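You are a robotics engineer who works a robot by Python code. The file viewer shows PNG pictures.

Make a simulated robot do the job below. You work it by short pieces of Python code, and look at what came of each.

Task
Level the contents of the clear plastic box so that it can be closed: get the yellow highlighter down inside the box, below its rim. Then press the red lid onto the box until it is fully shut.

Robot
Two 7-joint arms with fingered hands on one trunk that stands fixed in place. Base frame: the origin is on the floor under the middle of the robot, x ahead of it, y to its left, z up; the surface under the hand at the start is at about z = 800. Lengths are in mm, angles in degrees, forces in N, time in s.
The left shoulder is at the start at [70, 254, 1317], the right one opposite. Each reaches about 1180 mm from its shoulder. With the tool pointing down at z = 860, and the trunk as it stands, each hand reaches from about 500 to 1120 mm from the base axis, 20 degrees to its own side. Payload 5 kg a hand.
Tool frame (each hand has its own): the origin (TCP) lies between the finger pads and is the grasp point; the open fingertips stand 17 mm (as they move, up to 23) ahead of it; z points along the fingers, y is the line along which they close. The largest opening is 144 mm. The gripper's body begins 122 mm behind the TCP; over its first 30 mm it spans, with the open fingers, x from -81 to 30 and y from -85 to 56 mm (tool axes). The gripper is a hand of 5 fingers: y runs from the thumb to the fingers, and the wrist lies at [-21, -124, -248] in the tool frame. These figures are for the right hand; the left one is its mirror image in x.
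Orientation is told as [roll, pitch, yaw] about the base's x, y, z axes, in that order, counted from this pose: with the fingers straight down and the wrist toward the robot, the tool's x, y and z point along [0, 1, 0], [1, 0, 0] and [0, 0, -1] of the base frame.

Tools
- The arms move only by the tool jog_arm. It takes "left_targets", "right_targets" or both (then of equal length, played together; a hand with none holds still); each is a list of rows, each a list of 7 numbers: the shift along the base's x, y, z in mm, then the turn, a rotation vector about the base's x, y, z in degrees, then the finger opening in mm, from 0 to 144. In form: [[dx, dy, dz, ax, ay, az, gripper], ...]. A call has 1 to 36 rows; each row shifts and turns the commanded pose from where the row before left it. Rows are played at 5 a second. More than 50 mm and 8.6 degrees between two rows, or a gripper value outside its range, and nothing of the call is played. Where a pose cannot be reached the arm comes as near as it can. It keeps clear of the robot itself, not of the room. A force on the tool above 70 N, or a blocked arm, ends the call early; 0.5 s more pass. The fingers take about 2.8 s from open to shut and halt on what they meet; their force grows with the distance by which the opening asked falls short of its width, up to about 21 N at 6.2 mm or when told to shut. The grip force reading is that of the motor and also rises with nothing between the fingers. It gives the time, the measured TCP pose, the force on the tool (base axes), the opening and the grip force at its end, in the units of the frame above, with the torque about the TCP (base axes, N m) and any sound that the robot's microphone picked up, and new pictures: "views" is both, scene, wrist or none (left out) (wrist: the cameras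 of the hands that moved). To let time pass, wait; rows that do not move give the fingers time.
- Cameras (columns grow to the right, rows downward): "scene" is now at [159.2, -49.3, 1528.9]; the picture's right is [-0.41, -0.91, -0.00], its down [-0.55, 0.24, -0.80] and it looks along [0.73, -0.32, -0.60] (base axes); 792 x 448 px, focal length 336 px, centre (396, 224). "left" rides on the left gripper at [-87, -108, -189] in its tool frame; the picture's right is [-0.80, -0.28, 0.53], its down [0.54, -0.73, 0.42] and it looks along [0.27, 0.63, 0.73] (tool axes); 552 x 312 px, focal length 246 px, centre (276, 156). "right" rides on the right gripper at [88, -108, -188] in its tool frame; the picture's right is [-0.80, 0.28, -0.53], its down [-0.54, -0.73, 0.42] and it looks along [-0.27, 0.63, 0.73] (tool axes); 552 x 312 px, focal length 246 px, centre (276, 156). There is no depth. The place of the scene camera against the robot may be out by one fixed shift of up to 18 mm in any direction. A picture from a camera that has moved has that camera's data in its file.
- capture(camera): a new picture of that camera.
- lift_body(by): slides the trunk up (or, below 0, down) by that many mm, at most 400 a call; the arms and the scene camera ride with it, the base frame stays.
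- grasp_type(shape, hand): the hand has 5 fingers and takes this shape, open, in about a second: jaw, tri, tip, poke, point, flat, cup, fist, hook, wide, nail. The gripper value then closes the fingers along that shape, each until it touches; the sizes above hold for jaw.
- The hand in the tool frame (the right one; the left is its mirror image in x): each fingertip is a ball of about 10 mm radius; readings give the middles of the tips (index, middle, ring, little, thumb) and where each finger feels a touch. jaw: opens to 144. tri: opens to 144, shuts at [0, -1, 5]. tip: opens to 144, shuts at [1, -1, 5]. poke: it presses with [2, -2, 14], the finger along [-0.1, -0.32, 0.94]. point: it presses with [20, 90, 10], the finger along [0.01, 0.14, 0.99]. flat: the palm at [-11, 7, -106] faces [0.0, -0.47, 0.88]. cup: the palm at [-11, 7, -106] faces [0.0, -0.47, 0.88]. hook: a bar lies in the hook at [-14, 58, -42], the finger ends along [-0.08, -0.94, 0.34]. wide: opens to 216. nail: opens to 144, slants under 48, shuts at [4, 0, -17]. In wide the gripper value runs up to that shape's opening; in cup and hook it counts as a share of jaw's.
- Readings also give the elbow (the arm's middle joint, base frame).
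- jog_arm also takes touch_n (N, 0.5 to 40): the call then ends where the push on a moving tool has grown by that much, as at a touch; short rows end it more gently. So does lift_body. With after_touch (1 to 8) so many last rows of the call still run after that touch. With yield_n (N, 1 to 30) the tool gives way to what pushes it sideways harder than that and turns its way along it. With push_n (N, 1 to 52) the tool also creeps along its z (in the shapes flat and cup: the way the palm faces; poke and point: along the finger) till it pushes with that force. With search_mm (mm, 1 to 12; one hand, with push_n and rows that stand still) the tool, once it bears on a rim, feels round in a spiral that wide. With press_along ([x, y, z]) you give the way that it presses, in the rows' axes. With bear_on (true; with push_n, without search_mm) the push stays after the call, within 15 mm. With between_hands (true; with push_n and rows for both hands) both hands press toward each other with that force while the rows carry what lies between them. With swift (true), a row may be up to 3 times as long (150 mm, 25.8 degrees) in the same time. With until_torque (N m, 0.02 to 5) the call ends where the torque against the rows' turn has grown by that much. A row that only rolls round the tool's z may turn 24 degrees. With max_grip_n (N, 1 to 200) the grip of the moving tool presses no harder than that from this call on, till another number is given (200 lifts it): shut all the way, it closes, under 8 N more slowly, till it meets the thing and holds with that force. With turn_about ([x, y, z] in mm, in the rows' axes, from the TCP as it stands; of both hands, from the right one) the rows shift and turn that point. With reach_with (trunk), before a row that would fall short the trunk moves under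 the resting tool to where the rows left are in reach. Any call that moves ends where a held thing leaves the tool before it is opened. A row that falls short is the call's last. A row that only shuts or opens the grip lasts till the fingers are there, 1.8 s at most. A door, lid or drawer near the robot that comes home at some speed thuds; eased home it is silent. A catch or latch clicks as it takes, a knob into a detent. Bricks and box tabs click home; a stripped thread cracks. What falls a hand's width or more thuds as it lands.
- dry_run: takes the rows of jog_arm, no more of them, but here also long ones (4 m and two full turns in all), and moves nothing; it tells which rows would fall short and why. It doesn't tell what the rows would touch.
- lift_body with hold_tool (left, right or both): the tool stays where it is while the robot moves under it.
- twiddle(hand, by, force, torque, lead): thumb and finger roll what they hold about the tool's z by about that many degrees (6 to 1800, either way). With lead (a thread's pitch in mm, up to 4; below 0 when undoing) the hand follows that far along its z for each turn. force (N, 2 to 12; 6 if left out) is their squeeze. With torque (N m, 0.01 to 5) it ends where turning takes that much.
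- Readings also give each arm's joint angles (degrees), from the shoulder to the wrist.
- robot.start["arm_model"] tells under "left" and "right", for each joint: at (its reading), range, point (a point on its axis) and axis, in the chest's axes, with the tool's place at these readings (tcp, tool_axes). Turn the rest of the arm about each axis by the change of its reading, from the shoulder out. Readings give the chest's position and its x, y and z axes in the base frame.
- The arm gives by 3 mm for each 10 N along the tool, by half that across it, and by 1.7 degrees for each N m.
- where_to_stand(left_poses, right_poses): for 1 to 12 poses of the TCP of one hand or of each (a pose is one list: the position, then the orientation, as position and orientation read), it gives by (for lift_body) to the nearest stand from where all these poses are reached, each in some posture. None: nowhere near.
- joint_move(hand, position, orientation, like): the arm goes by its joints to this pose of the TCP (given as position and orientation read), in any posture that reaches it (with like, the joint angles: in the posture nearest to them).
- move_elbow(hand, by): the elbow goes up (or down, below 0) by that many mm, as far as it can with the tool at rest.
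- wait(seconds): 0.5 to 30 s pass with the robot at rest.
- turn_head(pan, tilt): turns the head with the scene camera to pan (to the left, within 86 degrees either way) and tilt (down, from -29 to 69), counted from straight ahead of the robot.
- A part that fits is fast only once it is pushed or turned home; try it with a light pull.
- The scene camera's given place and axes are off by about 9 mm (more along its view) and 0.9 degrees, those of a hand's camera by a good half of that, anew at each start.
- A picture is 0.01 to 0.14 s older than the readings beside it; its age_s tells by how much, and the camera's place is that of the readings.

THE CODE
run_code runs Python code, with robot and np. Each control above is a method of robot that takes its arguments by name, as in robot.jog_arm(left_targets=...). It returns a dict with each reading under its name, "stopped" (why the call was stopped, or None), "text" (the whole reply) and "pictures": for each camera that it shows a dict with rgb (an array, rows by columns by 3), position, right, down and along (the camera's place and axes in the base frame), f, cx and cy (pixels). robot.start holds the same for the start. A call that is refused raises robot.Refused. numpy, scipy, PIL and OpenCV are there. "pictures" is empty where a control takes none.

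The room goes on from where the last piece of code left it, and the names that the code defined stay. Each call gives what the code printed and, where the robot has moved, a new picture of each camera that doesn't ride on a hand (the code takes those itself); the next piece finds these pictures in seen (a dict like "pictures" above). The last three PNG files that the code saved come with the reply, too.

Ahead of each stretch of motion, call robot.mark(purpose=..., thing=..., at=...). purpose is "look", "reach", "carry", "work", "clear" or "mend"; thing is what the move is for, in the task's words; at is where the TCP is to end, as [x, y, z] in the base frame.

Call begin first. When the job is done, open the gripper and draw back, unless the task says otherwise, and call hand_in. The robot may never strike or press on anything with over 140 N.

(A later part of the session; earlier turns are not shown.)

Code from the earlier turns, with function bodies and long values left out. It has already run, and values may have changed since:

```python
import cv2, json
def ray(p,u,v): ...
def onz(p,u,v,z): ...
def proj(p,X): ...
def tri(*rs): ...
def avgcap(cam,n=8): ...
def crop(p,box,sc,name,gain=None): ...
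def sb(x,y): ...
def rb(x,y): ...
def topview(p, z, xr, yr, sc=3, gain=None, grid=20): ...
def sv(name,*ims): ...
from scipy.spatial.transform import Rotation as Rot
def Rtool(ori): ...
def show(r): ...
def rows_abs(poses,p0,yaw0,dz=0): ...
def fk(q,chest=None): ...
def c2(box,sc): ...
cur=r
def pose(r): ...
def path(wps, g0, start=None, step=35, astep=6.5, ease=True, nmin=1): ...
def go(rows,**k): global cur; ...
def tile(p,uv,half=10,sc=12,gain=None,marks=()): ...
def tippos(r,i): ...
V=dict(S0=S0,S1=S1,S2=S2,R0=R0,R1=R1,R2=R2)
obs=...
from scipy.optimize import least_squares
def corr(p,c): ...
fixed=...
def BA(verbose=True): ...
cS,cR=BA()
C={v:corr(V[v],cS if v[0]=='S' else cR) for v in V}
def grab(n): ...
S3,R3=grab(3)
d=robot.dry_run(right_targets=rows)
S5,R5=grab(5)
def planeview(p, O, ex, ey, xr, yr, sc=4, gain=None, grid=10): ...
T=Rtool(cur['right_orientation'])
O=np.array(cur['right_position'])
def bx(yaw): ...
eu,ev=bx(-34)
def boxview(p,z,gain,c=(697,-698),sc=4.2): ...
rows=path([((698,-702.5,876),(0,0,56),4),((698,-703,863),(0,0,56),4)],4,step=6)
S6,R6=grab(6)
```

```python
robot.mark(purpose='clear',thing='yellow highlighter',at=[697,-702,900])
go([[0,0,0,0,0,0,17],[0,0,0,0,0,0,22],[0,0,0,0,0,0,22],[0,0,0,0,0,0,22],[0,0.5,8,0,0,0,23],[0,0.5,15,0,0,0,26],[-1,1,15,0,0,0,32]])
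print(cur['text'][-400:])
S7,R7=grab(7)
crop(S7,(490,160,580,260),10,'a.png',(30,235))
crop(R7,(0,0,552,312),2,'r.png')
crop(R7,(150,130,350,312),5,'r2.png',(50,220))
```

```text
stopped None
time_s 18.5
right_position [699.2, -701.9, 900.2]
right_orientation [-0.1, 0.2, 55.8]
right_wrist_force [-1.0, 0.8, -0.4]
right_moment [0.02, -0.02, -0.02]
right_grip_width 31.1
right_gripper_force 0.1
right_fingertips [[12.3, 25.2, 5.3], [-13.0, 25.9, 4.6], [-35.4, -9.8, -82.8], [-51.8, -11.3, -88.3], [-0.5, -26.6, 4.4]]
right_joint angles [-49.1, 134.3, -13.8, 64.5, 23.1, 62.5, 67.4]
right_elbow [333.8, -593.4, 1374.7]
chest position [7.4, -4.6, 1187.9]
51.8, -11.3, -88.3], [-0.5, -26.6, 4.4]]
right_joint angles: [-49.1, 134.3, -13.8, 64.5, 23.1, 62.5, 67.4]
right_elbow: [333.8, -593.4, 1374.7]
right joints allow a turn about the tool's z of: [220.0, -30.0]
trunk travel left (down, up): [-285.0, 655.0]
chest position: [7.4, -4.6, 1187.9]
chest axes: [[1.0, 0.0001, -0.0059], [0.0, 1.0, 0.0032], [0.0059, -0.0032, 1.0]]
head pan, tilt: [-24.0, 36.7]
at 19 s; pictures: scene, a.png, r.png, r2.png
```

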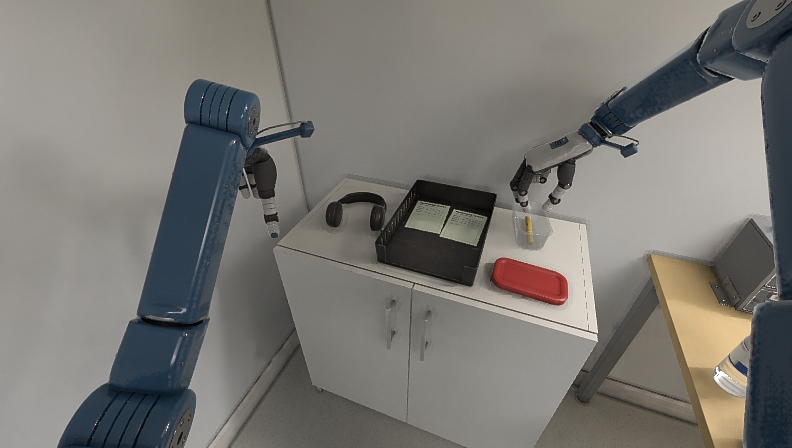

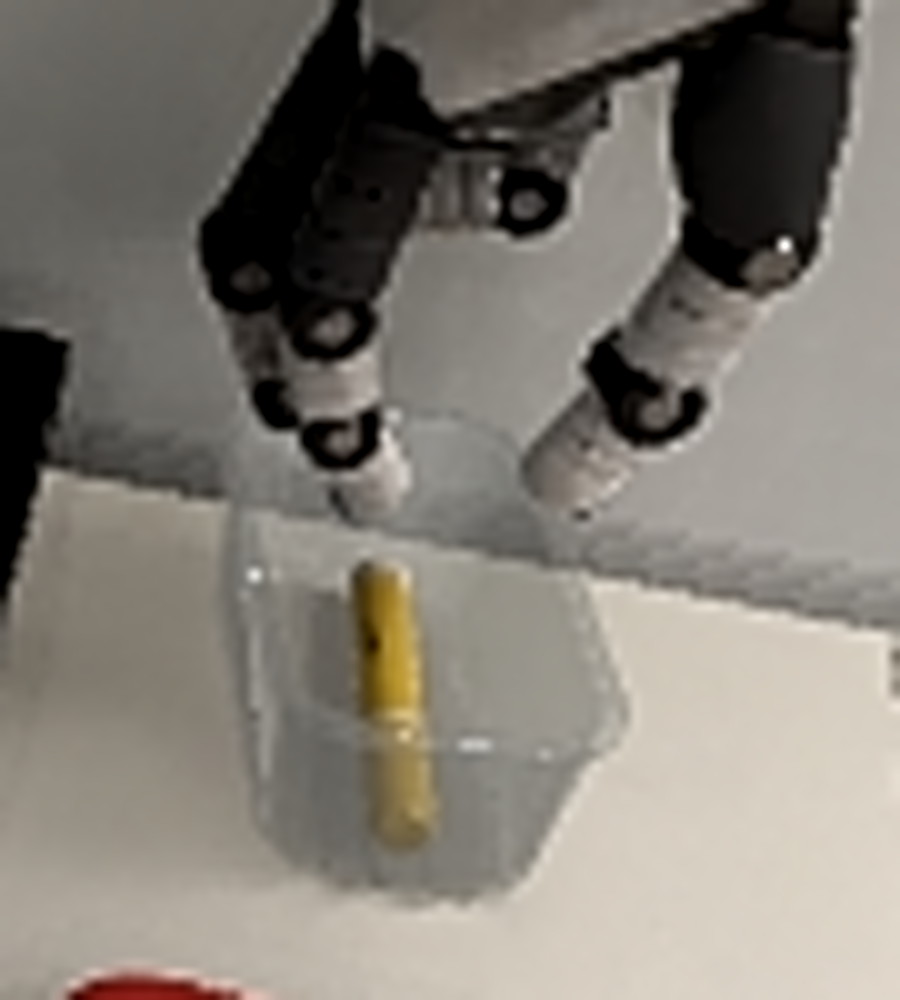

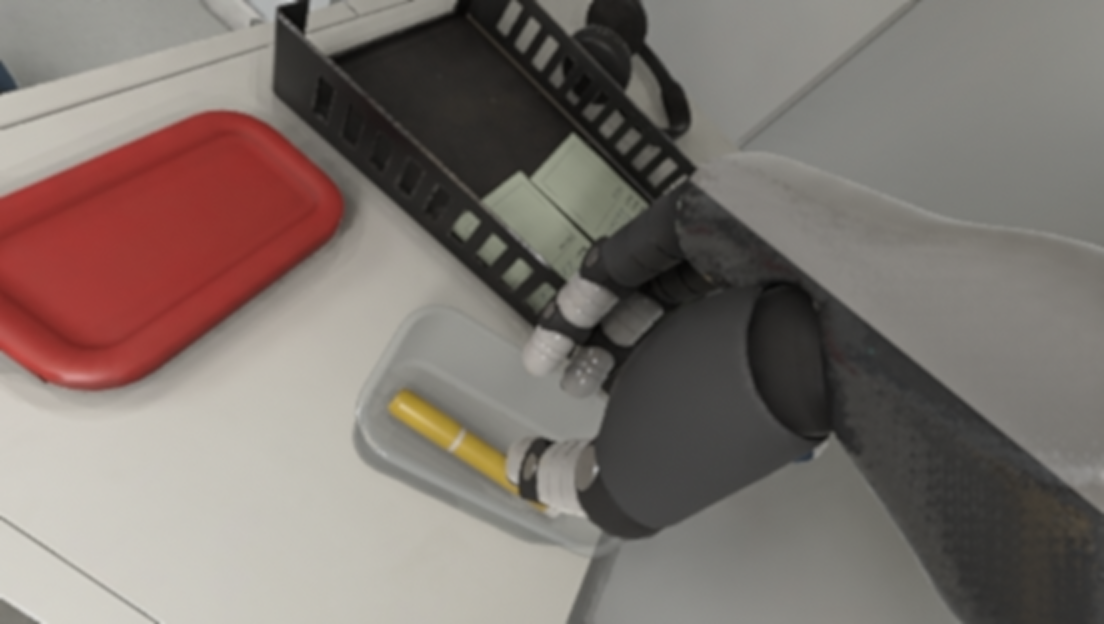

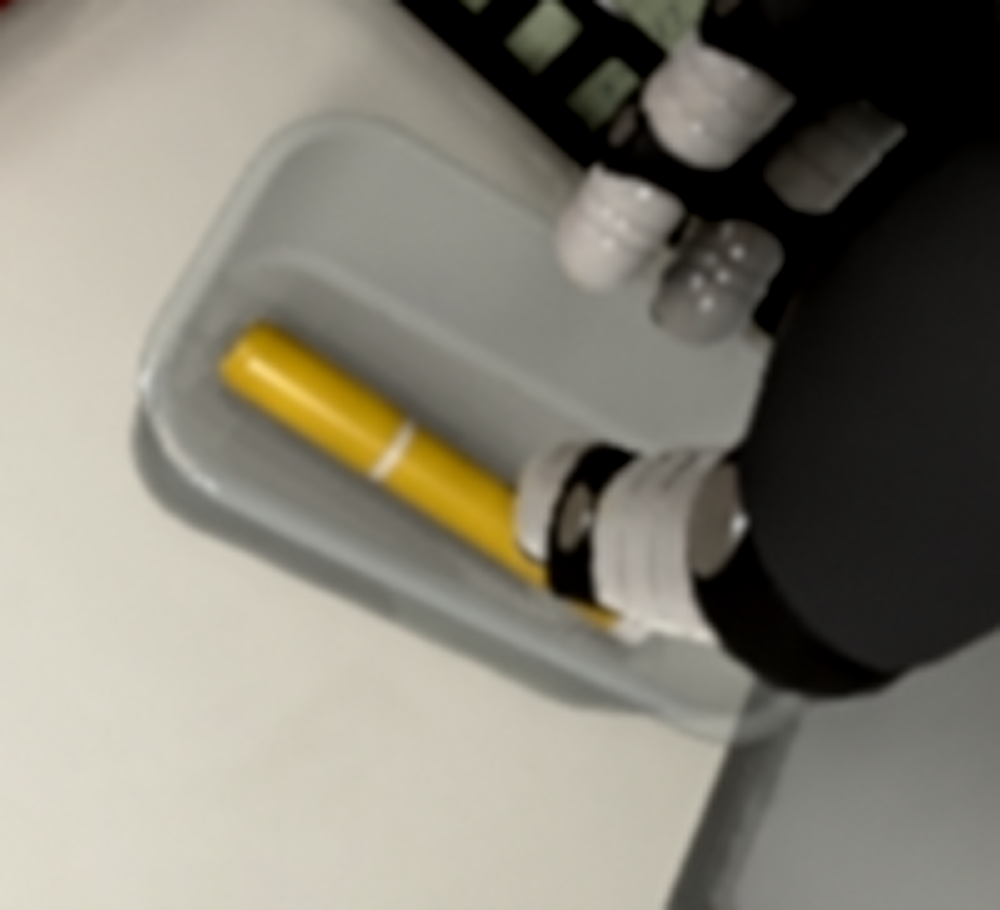

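```python
from scipy.spatial import ConvexHull
from scipy import ndimage as ndi
def redness(p):
    a=np.asarray(p['rgb'],float); return (a[...,0]-(a[...,1]+a[...,2])/2)
def lid_edge(p,seed,excl=None,step=3):
    a=np.asarray(p['rgb'],float); Rn=redness(p)
    m=(Rn>35)&(a[...,0]>1.45*a[...,1])
    lab,n=ndi.label(m); k=lab[int(seed[1]),int(seed[0])]
    if k==0: k=np.argmax(np.bincount(lab.ravel())[1:])+1
    m=ndi.binary_fill_holes(lab==k)
    cs,_=cv2.findContours(m.astype(np.uint8),cv2.RETR_EXTERNAL,cv2.CHAIN_APPROX_NONE); c=max(cs,key=len)[:,0].astype(float)
    cs_=ndi.gaussian_filter1d(c,2.5,axis=0,mode='wrap'); t=np.roll(cs_,-1,0)-np.roll(cs_,1,0); t/=np.linalg.norm(t,axis=1)[:,None]+1e-9
    nrm=np.stack([-t[:,1],t[:,0]],1)
    if np.mean(np.sum((cs_-cs_.mean(0))*nrm,1))<0: nrm=-nrm
    out=[];s=np.arange(-4,5.01,.25);H,W=m.shape
    for q,nn in zip(cs_[::step],nrm[::step]):
        if q[0]<5 or q[1]<5 or q[0]>W-6 or q[1]>H-6: continue
        P=q+s[:,None]*nn
        g=ndi.map_coordinates(a[...,1],[P[:,1],P[:,0]],order=1); rr=ndi.map_coordinates(Rn,[P[:,1],P[:,0]],order=1)
        hi=rr[4:9].mean(); lo=rr[-4:].mean()
        th=(hi+lo)/2; idx=np.where((rr[:-1]>=th)&(rr[1:]<th))[0]
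        if len(idx)==0: continue
        i=idx[-1]; f=(rr[i]-th)/(rr[i]-rr[i+1]); e=P[i]+f*(P[i+1]-P[i])
        out.append([e[0],e[1],g[-4:].mean()])
    return np.array(out)
LE={}
for v in ['S0','S2','S7','R0','R1','R5','R6','R7']:
    e=lid_edge(V[v],proj(C[v],[556,-568,812])); e=e[e[:,2]>75][:,:2]; LE[v]=e
def draw(p,box,sc,pts=(),lines=(),gain=None):
    a=np.asarray(p['rgb'],np.float32)[box[1]:box[3],box[0]:box[2]]
    if gain: a=(a-gain[0])*255/(gain[1]-gain[0])
    a=np.ascontiguousarray(np.clip(cv2.resize(a,None,fx=sc,fy=sc,interpolation=cv2.INTER_CUBIC),0,255).astype(np.uint8))
    f=lambda q:((np.asarray(q)-box[:2]+.5)*sc-.5)
    for L,col in lines: cv2.polylines(a,[np.round(f(L)*8).astype(np.int32)],True,col,1,cv2.LINE_AA,3)
    for q in pts: cv2.circle(a,tuple(np.round(f(q)).astype(int).tolist()),2,(0,255,0),-1)
    return a
sv('a.png',draw(V['R6'],(0,10,210,200),5,LE['R6']))
sv('b.png',draw(V['R1'],(200,135,300,260),6,LE['R1']),draw(V['S7'],(480,215,580,340),6,LE['S7']))
crop(V['R7'],(220,50,340,130),9,'c.png',(10,200))
```

```text
at 19 s; pictures: a.png, b.png, c.png
```

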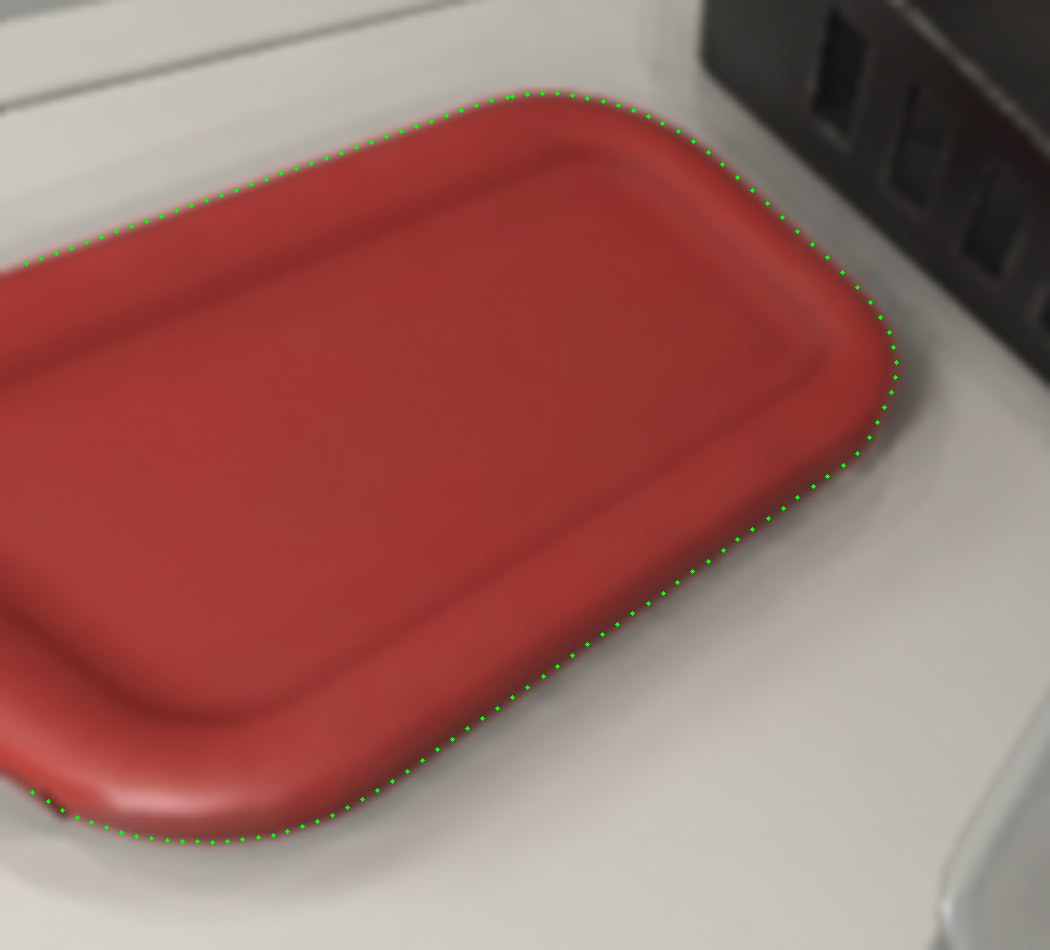

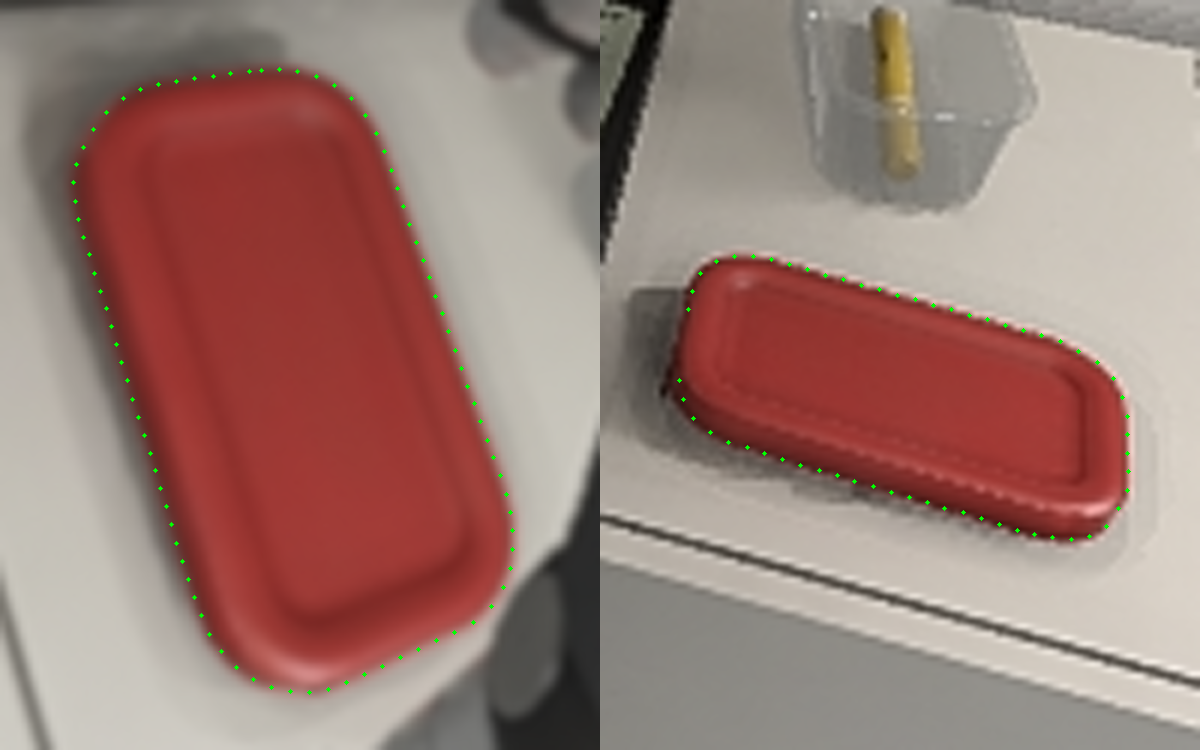

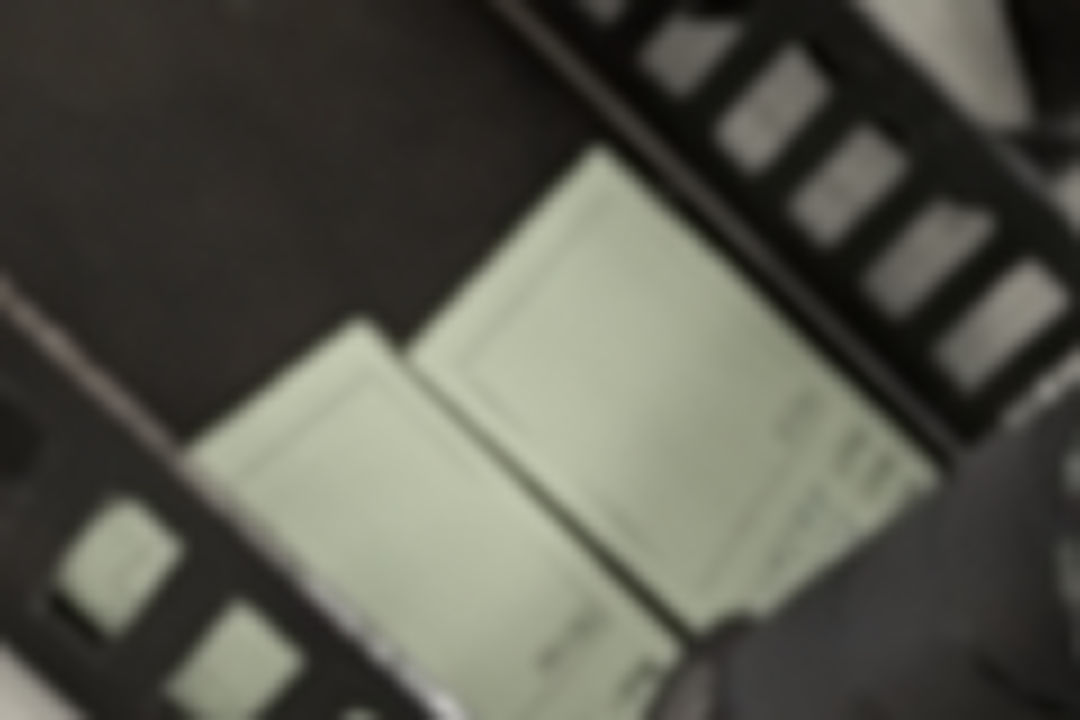

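```python
r7=c2((220,50),9)
obs['p1bl']['R7']=r7(598,141); obs['p2bl']['R7']=r7(362,314)
def rrect(L,W,r,n=9):
    r=max(r,.5);o=[]
    for k,(sx,sy) in enumerate([(1,1),(-1,1),(-1,-1),(1,-1)]):
        a=np.radians(90*k+np.linspace(0,90,n)); o.append(np.stack([sx*(L/2-r)+r*np.cos(a),sy*(W/2-r)+r*np.sin(a)],1))
    return np.concatenate(o)
def lid_local(L,W,rc,h,rt):
    o=[np.c_[rrect(L,W,rc),np.zeros(36)]]
    for a in np.radians([0,25,50,70,90]):
        d=rt*(1-np.cos(a)); o.append(np.c_[rrect(L-2*d,W-2*d,rc-d),np.full(36,h-rt+rt*np.sin(a))])
    return np.concatenate(o)
def place(P,cx,cy,z,yaw,tilt=(0,0)): return Rot.from_euler('xyz',[tilt[0],tilt[1],yaw],degrees=True).apply(P)+[cx,cy,z]
def rim_local(L,W,rc,rb=1.8):
    o=[]
    for a in np.radians([-90,-60,-30,0,30,60,90]):
        d=rb*(1-np.cos(a)); o.append(np.c_[rrect(L-2*d,W-2*d,rc-d),np.full(36,-rb+rb*np.sin(a))])
    return np.concatenate(o)
def hull_d(uv,pts):
    E=ConvexHull(uv).equations; return (pts@E[:,:2].T+E[:,2]).max(1)
def hull(uv): return uv[ConvexHull(uv).vertices]
def pk(box,sc,l): f=c2(box,sc); return np.array([f(*q) for q in l])
RE={'R7':pk((150,130),5,[(155,335),(195,255),(240,180),(290,130),(345,114),(400,128),(480,172),(545,208),(160,445),(205,500),(300,552),(400,600),(500,648),(600,695),(680,732),(740,743),(790,715)]),
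'R6':pk((170,130),5,[(100,270),(150,170),(210,72),(255,35),(310,23),(360,40),(440,85),(510,125),(100,365),(150,435),(300,522),(450,598),(600,670),(700,718),(760,728),(805,700),(822,650)]),
'R5':pk((170,130),5,[(72,355),(120,255),(175,160),(220,120),(275,107),(330,125),(400,165),(470,205),(85,445),(135,505),(300,592),(450,665),(600,735),(670,762),(720,755),(755,710),(762,660)]),
'R2':pk((140,150),5,[(475,173),(540,200),(600,240),(655,283),(650,580),(630,690),(610,800),(180,760),(185,700),(245,560),(310,420)]),
'R3':pk((170,130),5,[(390,226),(470,268),(560,320),(610,355),(637,720),(628,810),(620,900),(45,890),(130,700),(220,490)]),
'S7':pk((490,160),10,[(430,412),(490,428),(590,600),(620,680),(628,715),(600,752)]),
'S0':pk((485,222),12,[(625,350),(650,450),(665,530),(640,590)])}
def BA2(x0=None):
    keys=list(obs)
    X0=[tri(*[ray(C[v],*uv) for v,uv in obs[k].items()])[0] for k in keys]
    if x0 is None: x0=np.concatenate([cS,cR,[556,-568,801,43.5,169,96,27,14,5],[699,-700,864,-34,161,88,24],np.ravel(X0)])
    used=set(LE)|set(RE)|{v for k in obs for v in obs[k]}
    def res(x,det=False):
        Cc={v:corr(V[v],x[:6] if v[0]=='S' else x[6:12]) for v in used|{'S1'}}
        out=[x[:3]/7,x[3:6]/.6,x[6:9]/3.5,x[9:12]/.4]
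        l=x[12:21];b=x[21:28];X=x[28:].reshape(-1,3)
        for k,Xk in zip(keys,X):
            for v,uv in obs[k].items(): out.append((proj(Cc[v],Xk)-uv)/(1.2 if k=='band' else .5))
        for v,Xk,uv,s in fixed: out.append((proj(Cc[v],Xk)-uv)/s)
        zs=np.array([X[i][2] for i,k in enumerate(keys) if k[:2] in('p1','p2')]); out.append((zs-zs.mean())/.7)
        out.append([(l[8]-5)/2,(l[2]-(zs.mean()-3.5))/2.5])
        PL=place(lid_local(*l[4:9]),*l[:4]); PB=place(rim_local(*b[4:7]),*b[:4])
        for v,e in LE.items():
            d=hull_d(proj(Cc[v],PL),e); out.append(d/1.0)
            if det: print('lid',v,round(d.mean(),2),round(d.std(),2))
        for v,e in RE.items():
            d=hull_d(proj(Cc[v],PB),e); out.append(d/.9)
            if det: print('rim',v,np.round(d,1))
        return np.concatenate(out)
    s=least_squares(res,x0,loss='soft_l1',diff_step=None,x_scale='jac',max_nfev=40)
    res(s.x,True); sd=np.sqrt(np.diag(np.linalg.inv(s.jac.T@s.jac)))
    print('cost',s.cost,len(s.fun)); print('cams',np.round(s.x[:12],2).tolist(),sd[:12]); print('lid',s.x[12:21],sd[12:21]); print('box',s.x[21:28],sd[21:28]); print(s.x[28:].reshape(-1,3))
    return s.x
X2=BA2()
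cS,cR=X2[:6],X2[6:12]; LID=X2[12:21]; BOX=X2[21:28]
C={v:corr(V[v],cS if v[0]=='S' else cR) for v in V}
PB=place(rim_local(*BOX[4:7]),*BOX[:4])
ov=lambda v,box,sc,g: draw(V[v],box,sc,lines=[(hull(proj(C[v],PB)),(255,0,0))],gain=g)
sv('a.png',ov('R7',(170,140,330,290),5,(90,210)),ov('R6',(180,130,340,280),5,(90,210)))
sv('b.png',ov('R2',(160,172,290,312),5,(90,190)),ov('R3',(170,172,310,312),5,(60,190)))
sv('c.png',ov('S7',(505,195,560,255),12,(90,220)),ov('S0',(495,228,550,288),12,(90,220)))
```

```text
lid S0 -0.14 0.78
lid S2 -0.2 0.64
lid S7 -0.21 0.64
lid R0 0.02 0.39
lid R1 -0.02 0.54
lid R5 0.46 1.4
lid R6 -0.08 0.79
lid R7 -0.14 0.41
rim R7 [-1.1 -0.2 -0.3 -0.8 -0.4 -0.5  0.2  0.9 -1.  -0.6  0.1  0.1  0.1 -0.
 -0.3 -0.7 -0.4]
rim R6 [-0.3  0.1 -0.1 -0.2  0.1 -0.8  0.   1.   0.5  0.1  0.8  0.8  0.1 -0.4
 -0.1  0.1 -1.1]
rim R5 [ 0.7  0.8  0.7  0.3  0.2 -0.8 -0.4  0.2 -0.2 -0.7  0.   0.1 -0.4 -0.2
  1.2  0.9 -0.3]
rim R2 [ 0.2  0.1 -0.4 -0.6  0.4  0.6  0.9  2.3  1.  -0.2 -0.4]
rim R3 [ 0.8 -0.2  0.4  0.9  0.3  0.  -0.1  1.  -0.7 -1.9]
rim S7 [-0.3 -0.8 -1.4 -1.3 -1.4 -0.2]
rim S0 [ 0.6  0.4 -0.   0.7]
cost 219.91948288305613 887
cams [-0.29, -1.1, 3.08, -0.2, 0.06, -1.2, -0.33, -1.12, -3.76, -0.74, 0.05, -0.95] [3.3 3.  2.1 0.2 0.2 0.2 0.8 0.9 1.  0.1 0.1 0.1]
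lid [ 547.3 -573.   803.9   46.3  169.4   93.8   28.1   18.7    2.3] [0.4 0.4 1.4 0.2 0.6 0.5 0.5 1.5 2.4]
box [ 701.2 -701.9  863.9  -32.   161.7   90.5   27.2] [0.3 0.4 1.3 0.3 1.  0.6 1. ]
[[ 974.  -492.1  801.3]
 [ 904.  -570.8  801.5]
 [ 887.3 -572.3  801.5]
 [ 809.8 -644.6  801.8]
 [ 707.4 -533.8  802. ]
 [ 785.3 -461.9  801.3]
 [ 863.3 -391.6  800.8]
 [ 752.6 -714.   872.5]]
at 19 s; pictures: a.png, b.png, c.png
```

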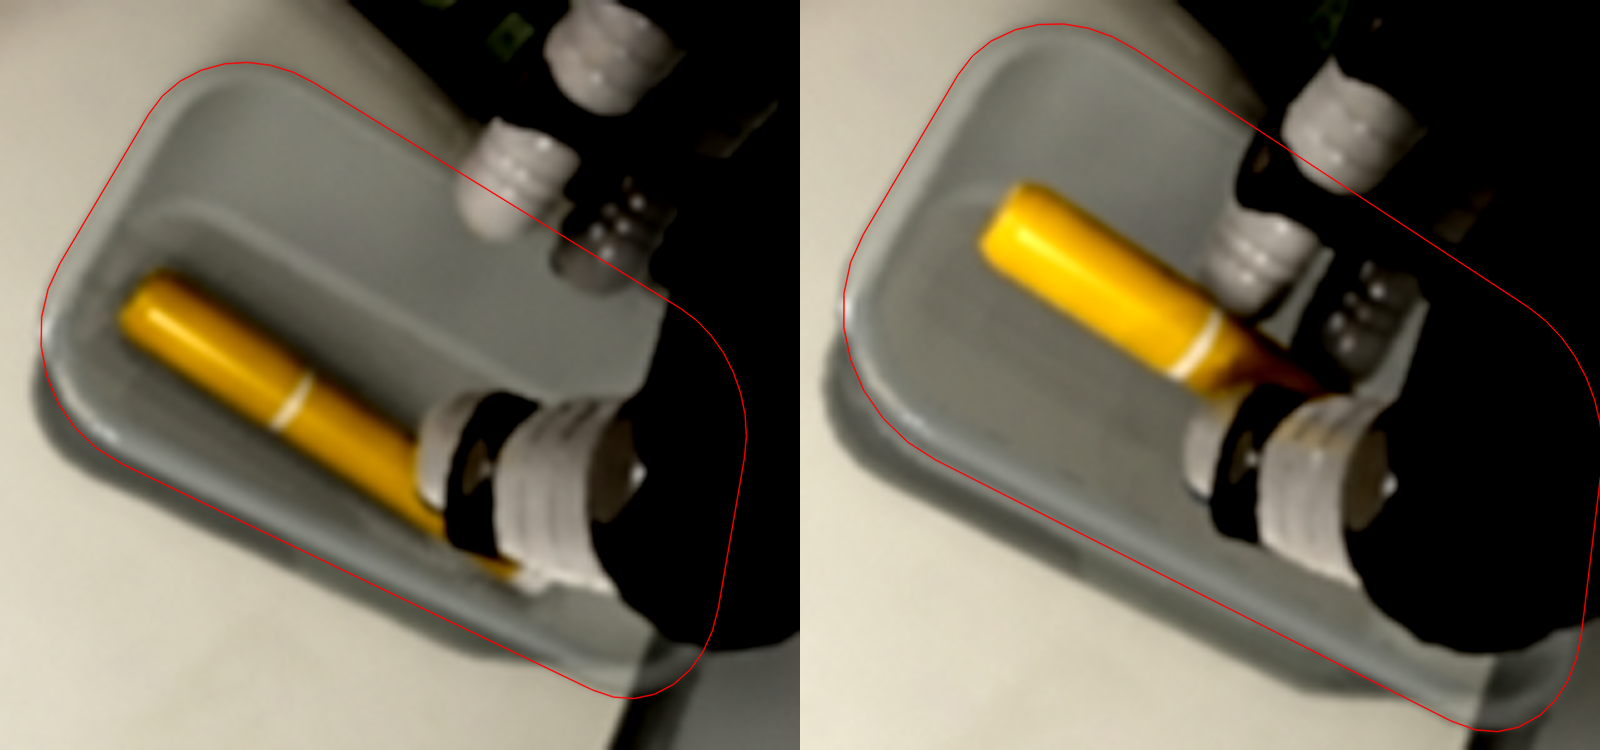

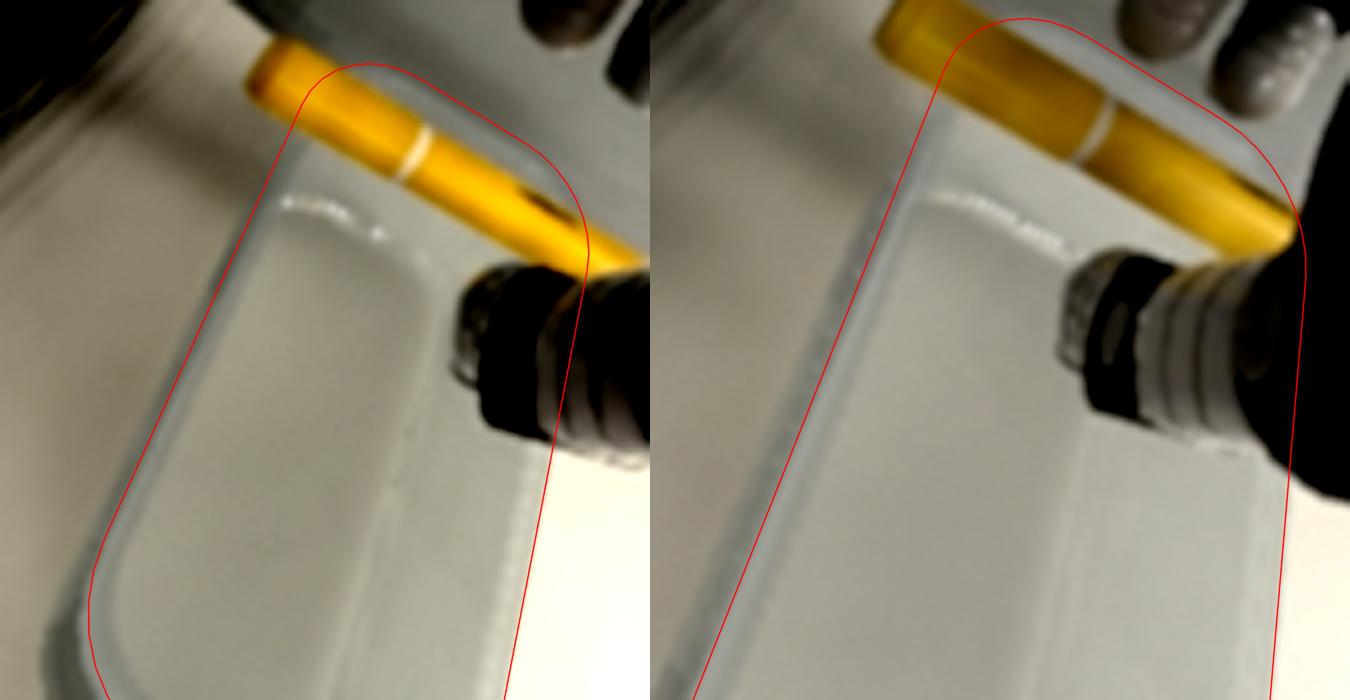

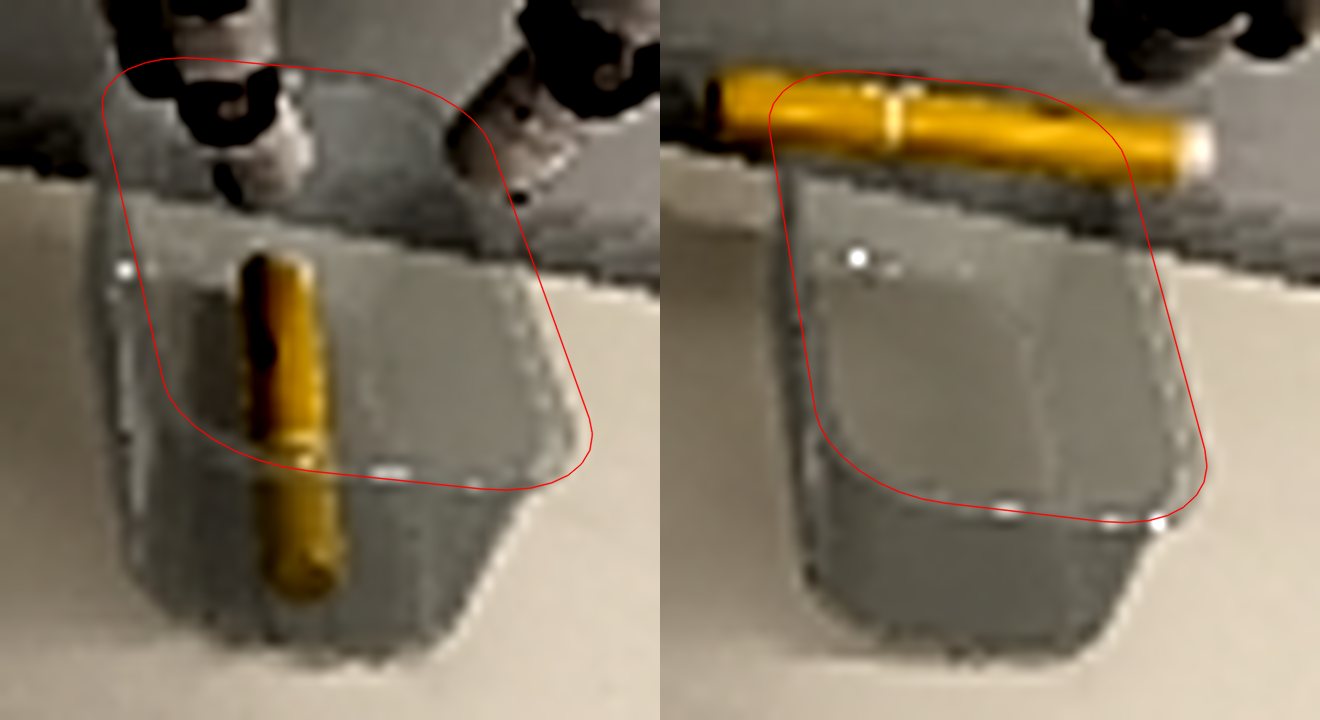

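```python
def proj(p,X):
    X=np.asarray(X,float)-np.array(p['position'])
    w=X@np.array(p['along']); x=(X@np.array(p['right']))/w; y=(X@np.array(p['down']))/w
    s=p['f']*p.get('fs',1)*(1+p.get('k1',0)*(x*x+y*y))
    return np.stack([p['cx']+s*x,p['cy']+s*y],-1)
# drop outline outliers
PL=place(lid_local(*LID[4:9]),*LID[:4])
for v in LE:
    d=hull_d(proj(C[v],PL),LE[v]); print(v,(abs(d)>2).sum()); LE[v]=LE[v][abs(d)<2]
def BA3(sk=0.05,sf=.01,sp=1e-3,sr=1e-4,stilt=1e-3):
    keys=list(obs); used=sorted(set(LE)|set(RE)|{v for k in obs for v in obs[k]}|{'S1'})
    grp={'R0':0,'R1':0,'R2':1,'R3':1,'R5':2,'R6':2,'R7':2,'S0':3,'S1':4,'S2':5,'S7':6}
    ng=7
    x0=np.concatenate([X2[:28],np.zeros(6),np.zeros(6*ng),X2[28:]])
    def cams(x,views):
        o={}
        for v in views:
            isS=v[0]=='S'; c=(x[:6] if isS else x[6:12])+(x[34+6*grp[v]:40+6*grp[v]] if v in grp else 0)
            q=corr(V[v],c); q['k1']=x[28 if isS else 29]; q['fs']=1+x[30 if isS else 31]; o[v]=q
        return o
    def res(x,det=False):
        Cc=cams(x,used)
        out=[x[:3]/7,x[3:6]/.6,x[6:9]/3.5,x[9:12]/.4,x[28:30]/sk,x[30:32]/sf,x[32:34]/stilt,(x[34:34+6*ng].reshape(-1,6)/([sp]*3+[sr]*3)).ravel()]
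        l=x[12:21];b=x[21:28];X=x[34+6*ng:].reshape(-1,3)
        for k,Xk in zip(keys,X):
            for v,uv in obs[k].items(): out.append((proj(Cc[v],Xk)-uv)/(1.2 if k=='band' else .5))
        for v,Xk,uv,s in fixed: out.append((proj(Cc[v],Xk)-uv)/s)
        zs=np.array([X[i][2] for i,k in enumerate(keys) if k[:2] in('p1','p2')]); out.append((zs-zs.mean())/.7)
        out.append([(l[8]-5)/2,(l[2]-(zs.mean()-3.5))/2.5])
        PL=place(lid_local(*l[4:9]),*l[:4],x[32:34]); PB=place(rim_local(*b[4:7]),*b[:4])
        for v,e in LE.items():
            d=hull_d(proj(Cc[v],PL),e); out.append(d/1.0)
            if det: print('lid',v,round(d.mean(),2),round(d.std(),2),end='; ')
        for v,e in RE.items():
            d=hull_d(proj(Cc[v],PB),e); out.append(d/.9)
            if det: print('rim',v,round(d.mean(),2),round(d.std(),2),end='; ')
        return np.concatenate(out)
    s=least_squares(res,x0,loss='soft_l1',x_scale='jac',max_nfev=30)
    res(s.x,True); x=s.x
    print('\ncost',s.cost); print('cams',np.round(x[:12],2).tolist(),'k,f,tilt',np.round(x[28:34],3).tolist()); print('lid',x[12:21]); print('box',x[21:28]); print('paper z',x[34+6*ng:].reshape(-1,3)[:,2]); 
    if sp>.1: print(np.round(x[34:34+6*ng].reshape(-1,6),2).tolist())
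    return x,cams(x,list(V))
xa,Ca=BA3(sk=.1,sf=.02)
xb,Cb=BA3(sk=1e-4,sf=1e-4,sp=1.,sr=.2)
xc,Cc_=BA3(sk=1e-4,sf=1e-4,stilt=10)
```

```text
S0 2
S2 1
S7 0
R0 0
R1 0
R5 23
R6 3
R7 0
lid S0 -0.11 0.64; lid S2 -0.19 0.56; lid S7 -0.24 0.62; lid R0 0.01 0.35; lid R1 -0.05 0.48; lid R5 0.04 1.19; lid R6 0.08 0.65; lid R7 -0.02 0.39; rim R7 -0.31 0.5; rim R6 0.02 0.58; rim R5 0.1 0.55; rim R2 0.44 0.78; rim R3 0.05 0.86; rim S7 -0.92 0.52; rim S0 0.43 0.28; 
cost 166.9483307050039
cams [-0.84, -1.89, -2.25, -0.23, 0.16, -1.18, -0.48, -0.66, -3.23, -0.69, 0.12, -0.94] k,f,tilt [0.011, -0.004, 0.007, 0.004, 0.0, -0.0]
lid [ 548.  -573.5  803.7   46.   169.1   93.4   28.    19.5    3. ]
box [ 701.3 -702.   864.1  -31.9  161.    90.1   27.1]
paper z [801.6 801.7 801.7 802.  802.3 801.5 801.  872.5]
lid S0 -0.02 0.38; lid S2 -0.04 0.43; lid S7 -0.08 0.49; lid R0 0.03 0.28; lid R1 0.0 0.39; lid R5 0.03 1.17; lid R6 0.03 0.65; lid R7 -0.05 0.4; rim R7 -0.2 0.52; rim R6 0.08 0.54; rim R5 0.18 0.52; rim R2 0.18 0.49; rim R3 -0.17 0.76; rim S7 -0.6 0.4; rim S0 -0.19 0.28; 
cost 145.99041950059515
cams [-10.35, -1.75, 2.17, -0.31, 0.61, -1.48, -0.59, 0.57, -2.97, -0.6, 0.19, -0.72] k,f,tilt [0.0, -0.0, -0.0, 0.0, -0.0, -0.0]
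lid [ 547.5 -574.4  802.    45.7  170.1   93.7   28.3   20.2    3.8]
box [ 702.2 -704.8  860.9  -32.5  164.2   91.2   27.5]
paper z [797.3 797.5 797.5 797.8 798.1 797.3 796.5 871.4]
[[0.46, 0.57, -0.15, -0.01, -0.09, -0.21], [-0.07, 0.07, 1.67, 0.15, 0.08, -0.01], [-0.44, -0.61, -1.97, -0.58, 0.05, 0.07], [-0.17, -0.14, 0.09, 0.03, -0.14, -0.01], [0.09, -0.09, -0.02, 0.05, 0.05, -0.02], [0.09, 0.07, 0.1, -0.04, 0.06, 0.04], [-0.13, 0.12, -0.13, -0.08, 0.05, -0.08]]
lid S0 -0.02 0.26; lid S2 -0.08 0.15; lid S7 -0.11 0.2; lid R0 0.01 0.13; lid R1 0.05 0.18; lid R5 0.1 1.33; lid R6 0.09 0.49; lid R7 -0.05 0.22; rim R7 -0.26 0.56; rim R6 0.08 0.59; rim R5 0.15 0.52; rim R2 0.38 0.77; rim R3 -0.19 0.84; rim S7 -0.7 0.48; rim S0 0.43 0.35; 
cost 116.28170552734065
cams [1.49, -3.5, 6.47, -0.08, 0.11, -0.44, -0.15, 0.76, -3.27, -0.48, 0.18, -0.54] k,f,tilt [-0.0, 0.0, 0.0, -0.0, -0.348, -2.796]
lid [ 548.4 -573.1  803.6   45.5  166.2   92.9   27.8   15.7   -1.7]
box [ 701.4 -702.3  863.7  -32.3  160.9   90.3   26.8]
paper z [804.7 804.8 804.8 805.  805.  804.4 804.2 873.1]
at 19 s; pictures: none, as the robot has not moved
```

```python
C=Cc_; LID=xc[12:21]
PL=place(lid_local(*LID[4:9]),*LID[:4],xc[32:34])
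ov2=lambda v,box,sc,g: draw(V[v],box,sc,pts=LE[v],lines=[(hull(proj(C[v],PL)),(0,0,255))],gain=g)
sv('a.png',ov2('R5',(0,30,200,210),4,(10,220)),ov2('R6',(0,10,200,190),4,(10,220)))
sv('b.png',draw(V['S2'],(480,248,520,294),16,gain=(10,200)),draw(V['S7'],(480,248,520,294),16,gain=(10,200)))
sv('c.png',draw(V['R6'],(130,30,200,140),7,gain=(10,200)),draw(V['R6'],(0,90,110,200),7,gain=(10,220)))
```

```text
at 19 s; pictures: a.png, b.png, c.png
```

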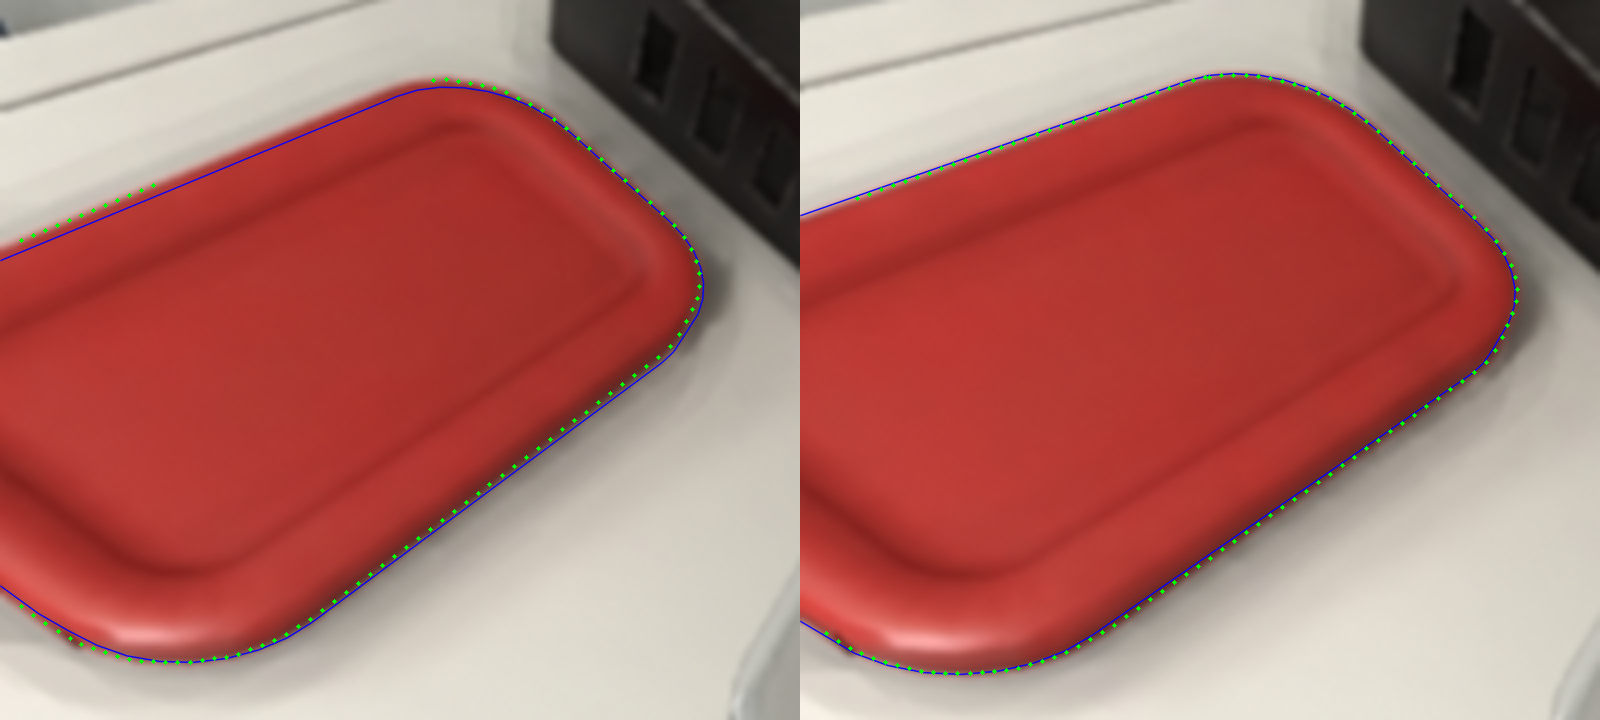

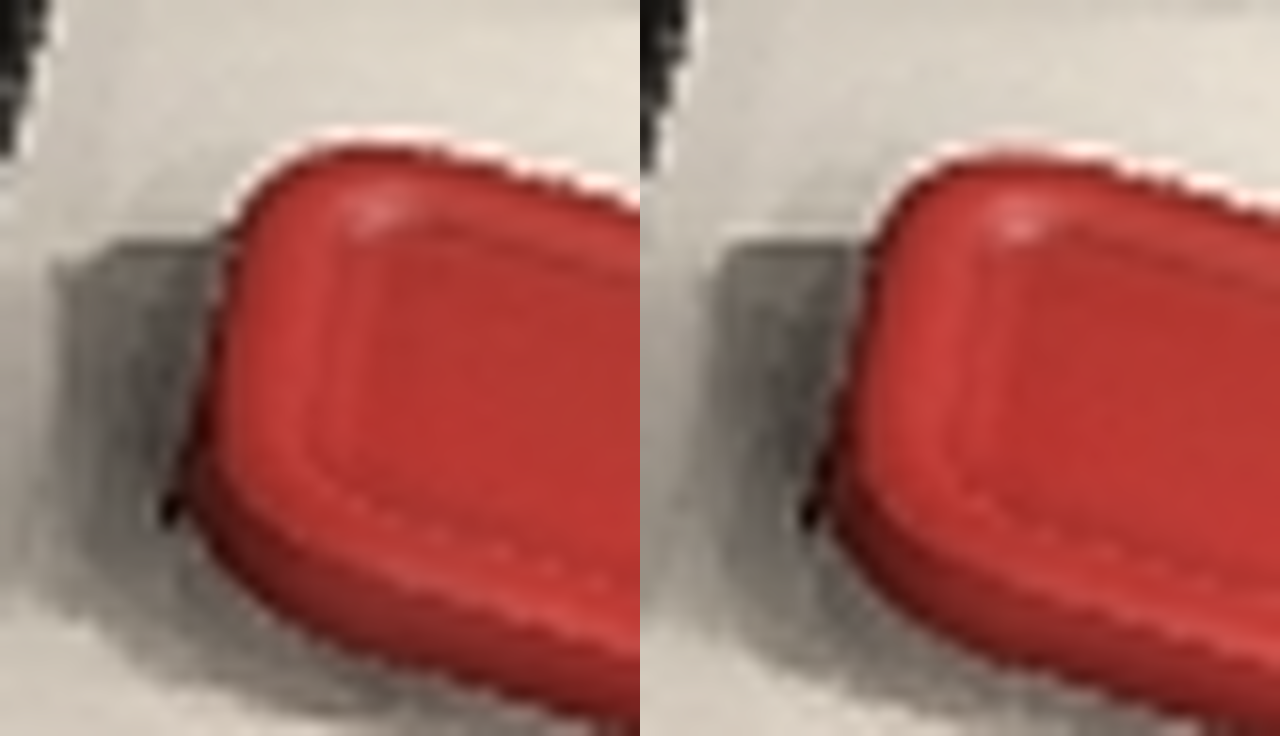

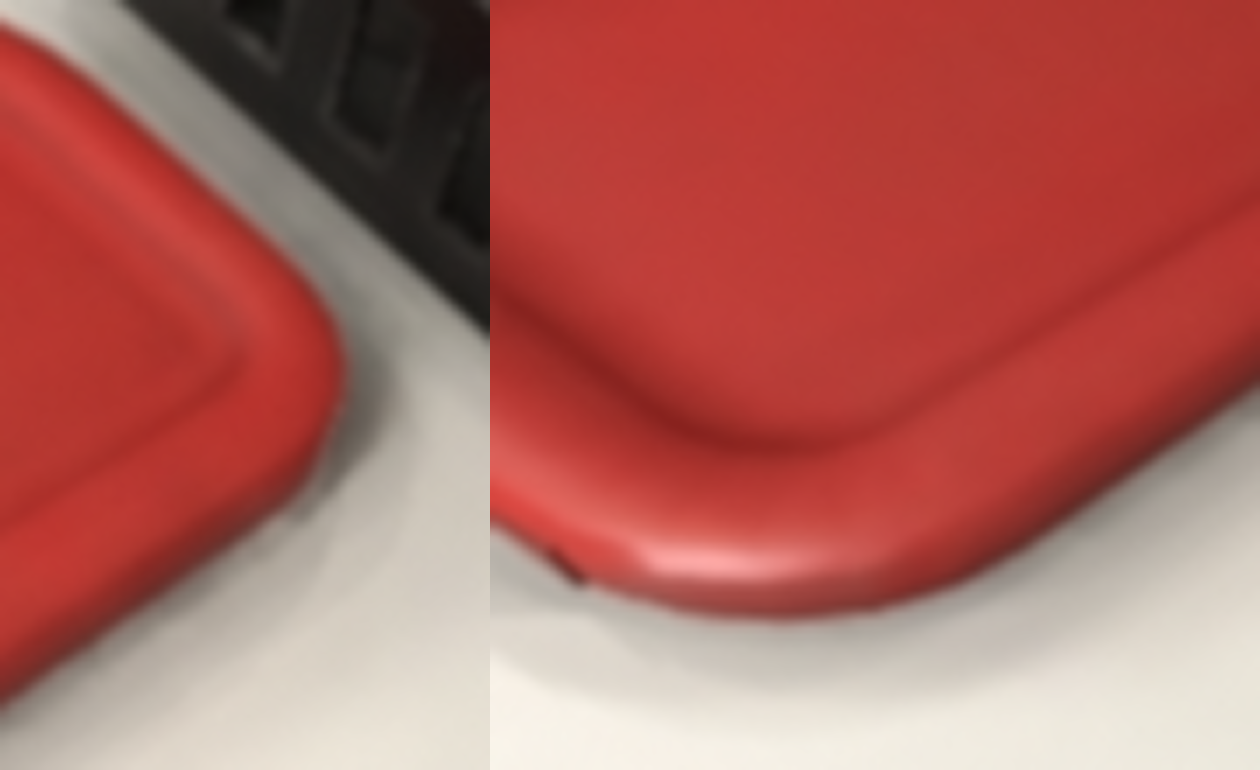

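```python
def ray(p,u,v):
    d=np.array(p['along'])+np.array(p['right'])*(u-p['cx'])/p['f']+np.array(p['down'])*(v-p['cy'])/p['f']
    return np.array(p['position'],float),d/np.linalg.norm(d)
LE0=dict(LE)
def drop_tabs(v,e,cam,cx,cy,z,yaw,tilt=(0,0)):
    Rl=Rot.from_euler('xyz',[tilt[0],tilt[1],yaw],degrees=True); o=np.array([cx,cy,z])
    loc=Rl.inv().apply(np.array([onz(cam,*q,z) for q in e])-o); cl=Rl.inv().apply(np.array(cam['position'])-o)
    bad=np.zeros(len(e),bool)
    for s in (1,-1):
        if s*cl[0]>60: bad|=(s*loc[:,0]>70)&(abs(loc[:,1])<38)
    return e[~bad]
LE={v:drop_tabs(v,e,C[v],LID[0],LID[1],808,LID[3]) for v,e in LE0.items() if v!='R5'}
print({v:(len(LE0[v]),len(LE[v])) for v in LE})
RE0=dict(RE); RE={v:e for v,e in RE0.items() if v!='R5'}
def BA4(stilt=10,sp=.4,sr=.07,verbose=True):
    keys=list(obs); used=sorted(set(LE)|set(RE)|{v for k in obs for v in obs[k]}|{f[0] for f in fixed})
    ng=len(used); grp={v:i for i,v in enumerate(used)}
    x0=np.concatenate([xc[:28],np.zeros(2),np.zeros(6*ng),np.ravel([tri(*[ray(C[v],*uv) for v,uv in obs[k].items()])[0] for k in keys])]); x0[20]=4
    def cams(x,views): return {v:corr(V[v],(x[:6] if v[0]=='S' else x[6:12])+(x[30+6*grp[v]:36+6*grp[v]] if v in grp else 0)) for v in views}
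    def res(x,det=False):
        Cc=cams(x,used)
        out=[x[:3]/7,x[3:6]/.6,x[6:9]/3.5,x[9:12]/.4,x[28:30]/stilt,(x[30:30+6*ng].reshape(-1,6)/([sp]*3+[sr]*3)).ravel()]
        l=x[12:21];b=x[21:28];X=x[30+6*ng:].reshape(-1,3)
        for k,Xk in zip(keys,X):
            for v,uv in obs[k].items(): out.append((proj(Cc[v],Xk)-uv)/(1.2 if k=='band' else .5))
        for v,Xk,uv,s in fixed: out.append((proj(Cc[v],Xk)-uv)/s)
        zs=np.array([X[i][2] for i,k in enumerate(keys) if k[:2] in('p1','p2')]); out.append((zs-zs.mean())/.7)
        out.append([(l[8]-4)/1])
        PL=place(lid_local(*l[4:9]),*l[:4],x[28:30]); PB=place(rim_local(*b[4:7]),*b[:4])
        for v,e in LE.items():
            d=hull_d(proj(Cc[v],PL),e); out.append(d/.7)
            if det: print('lid',v,round(d.mean(),2),round(d.std(),2),end='; ')
        for v,e in RE.items():
            d=hull_d(proj(Cc[v],PB),e); out.append(d/.9)
            if det: print('rim',v,round(d.mean(),2),round(d.std(),2),end='; ')
        return np.concatenate(out)
    s=least_squares(res,x0,loss='soft_l1',x_scale='jac',max_nfev=30)
    res(s.x,True); x=s.x; sd=np.sqrt(np.diag(np.linalg.inv(s.jac.T@s.jac)))
    print('\ncost',s.cost); print('cams',np.round(x[:12],2).tolist(),'tilt',x[28:30],sd[28:30]); print('lid',x[12:21],sd[12:21]); print('box',x[21:28],sd[21:28]); print('paper z',x[30+6*ng:].reshape(-1,3)[:,2])
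    return x,cams(x,list(V))
xd,Cd=BA4(); xe,Ce=BA4(stilt=1e-3)
```

```text
{'S0': (56, 51), 'S2': (57, 55), 'S7': (59, 55), 'R0': (73, 73), 'R1': (87, 87), 'R6': (120, 111), 'R7': (118, 105)}
lid S0 0.01 0.11; lid S2 0.02 0.09; lid S7 0.04 0.09; lid R0 -0.07 0.13; lid R1 -0.01 0.11; lid R6 0.05 0.18; lid R7 -0.05 0.18; rim R7 -0.24 0.56; rim R6 0.21 0.61; rim R2 0.4 0.68; rim R3 -0.31 0.9; rim S7 -0.54 0.31; rim S0 0.14 0.27; 
cost 41.36278228603466
cams [2.91, -5.25, 9.11, -0.13, 0.08, -0.41, -0.47, 1.19, -2.96, -0.4, 0.25, -0.33] tilt [-0.9 -2.8] [0.3 0.2]
lid [ 548.7 -572.7  808.2   45.6  169.4   96.4   30.3   14.1    3.5] [0.7 0.8 1.4 0.2 0.6 0.5 0.5 1.  1.1]
box [ 701.6 -702.1  863.3  -32.3  160.7   90.5   26.9] [0.6 0.6 1.3 0.4 1.3 0.7 1.3]
paper z [805.2 805.2 805.2 805.4 805.5 805.  804.8 873. ]
lid S0 0.05 0.3; lid S2 0.03 0.33; lid S7 0.05 0.32; lid R0 0.02 0.24; lid R1 0.01 0.34; lid R6 -0.0 0.34; lid R7 -0.05 0.25; rim R7 -0.26 0.45; rim R6 0.11 0.49; rim R2 0.3 0.82; rim R3 0.17 0.71; rim S7 -0.94 0.48; rim S0 -0.39 0.32; 
cost 111.21813560757246
cams [-6.86, 1.04, 4.75, -0.43, 0.45, -2.08, 1.2, -3.78, -4.1, -1.26, -0.3, -1.22] tilt [-0. -0.] [0. 0.]
lid [ 546.2 -573.3  804.5   46.1  170.4   94.9   29.2   17.8    3.8] [0.8 0.8 1.5 0.2 0.6 0.5 0.5 0.9 1. ]
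box [ 700.6 -702.   864.1  -32.   161.4   90.6   27.1] [0.6 0.7 1.5 0.4 1.3 0.7 1.2]
paper z [795.8 796.  796.  796.4 797.  796.3 795.3 870.8]
at 19 s; pictures: none, as the robot has not moved
```

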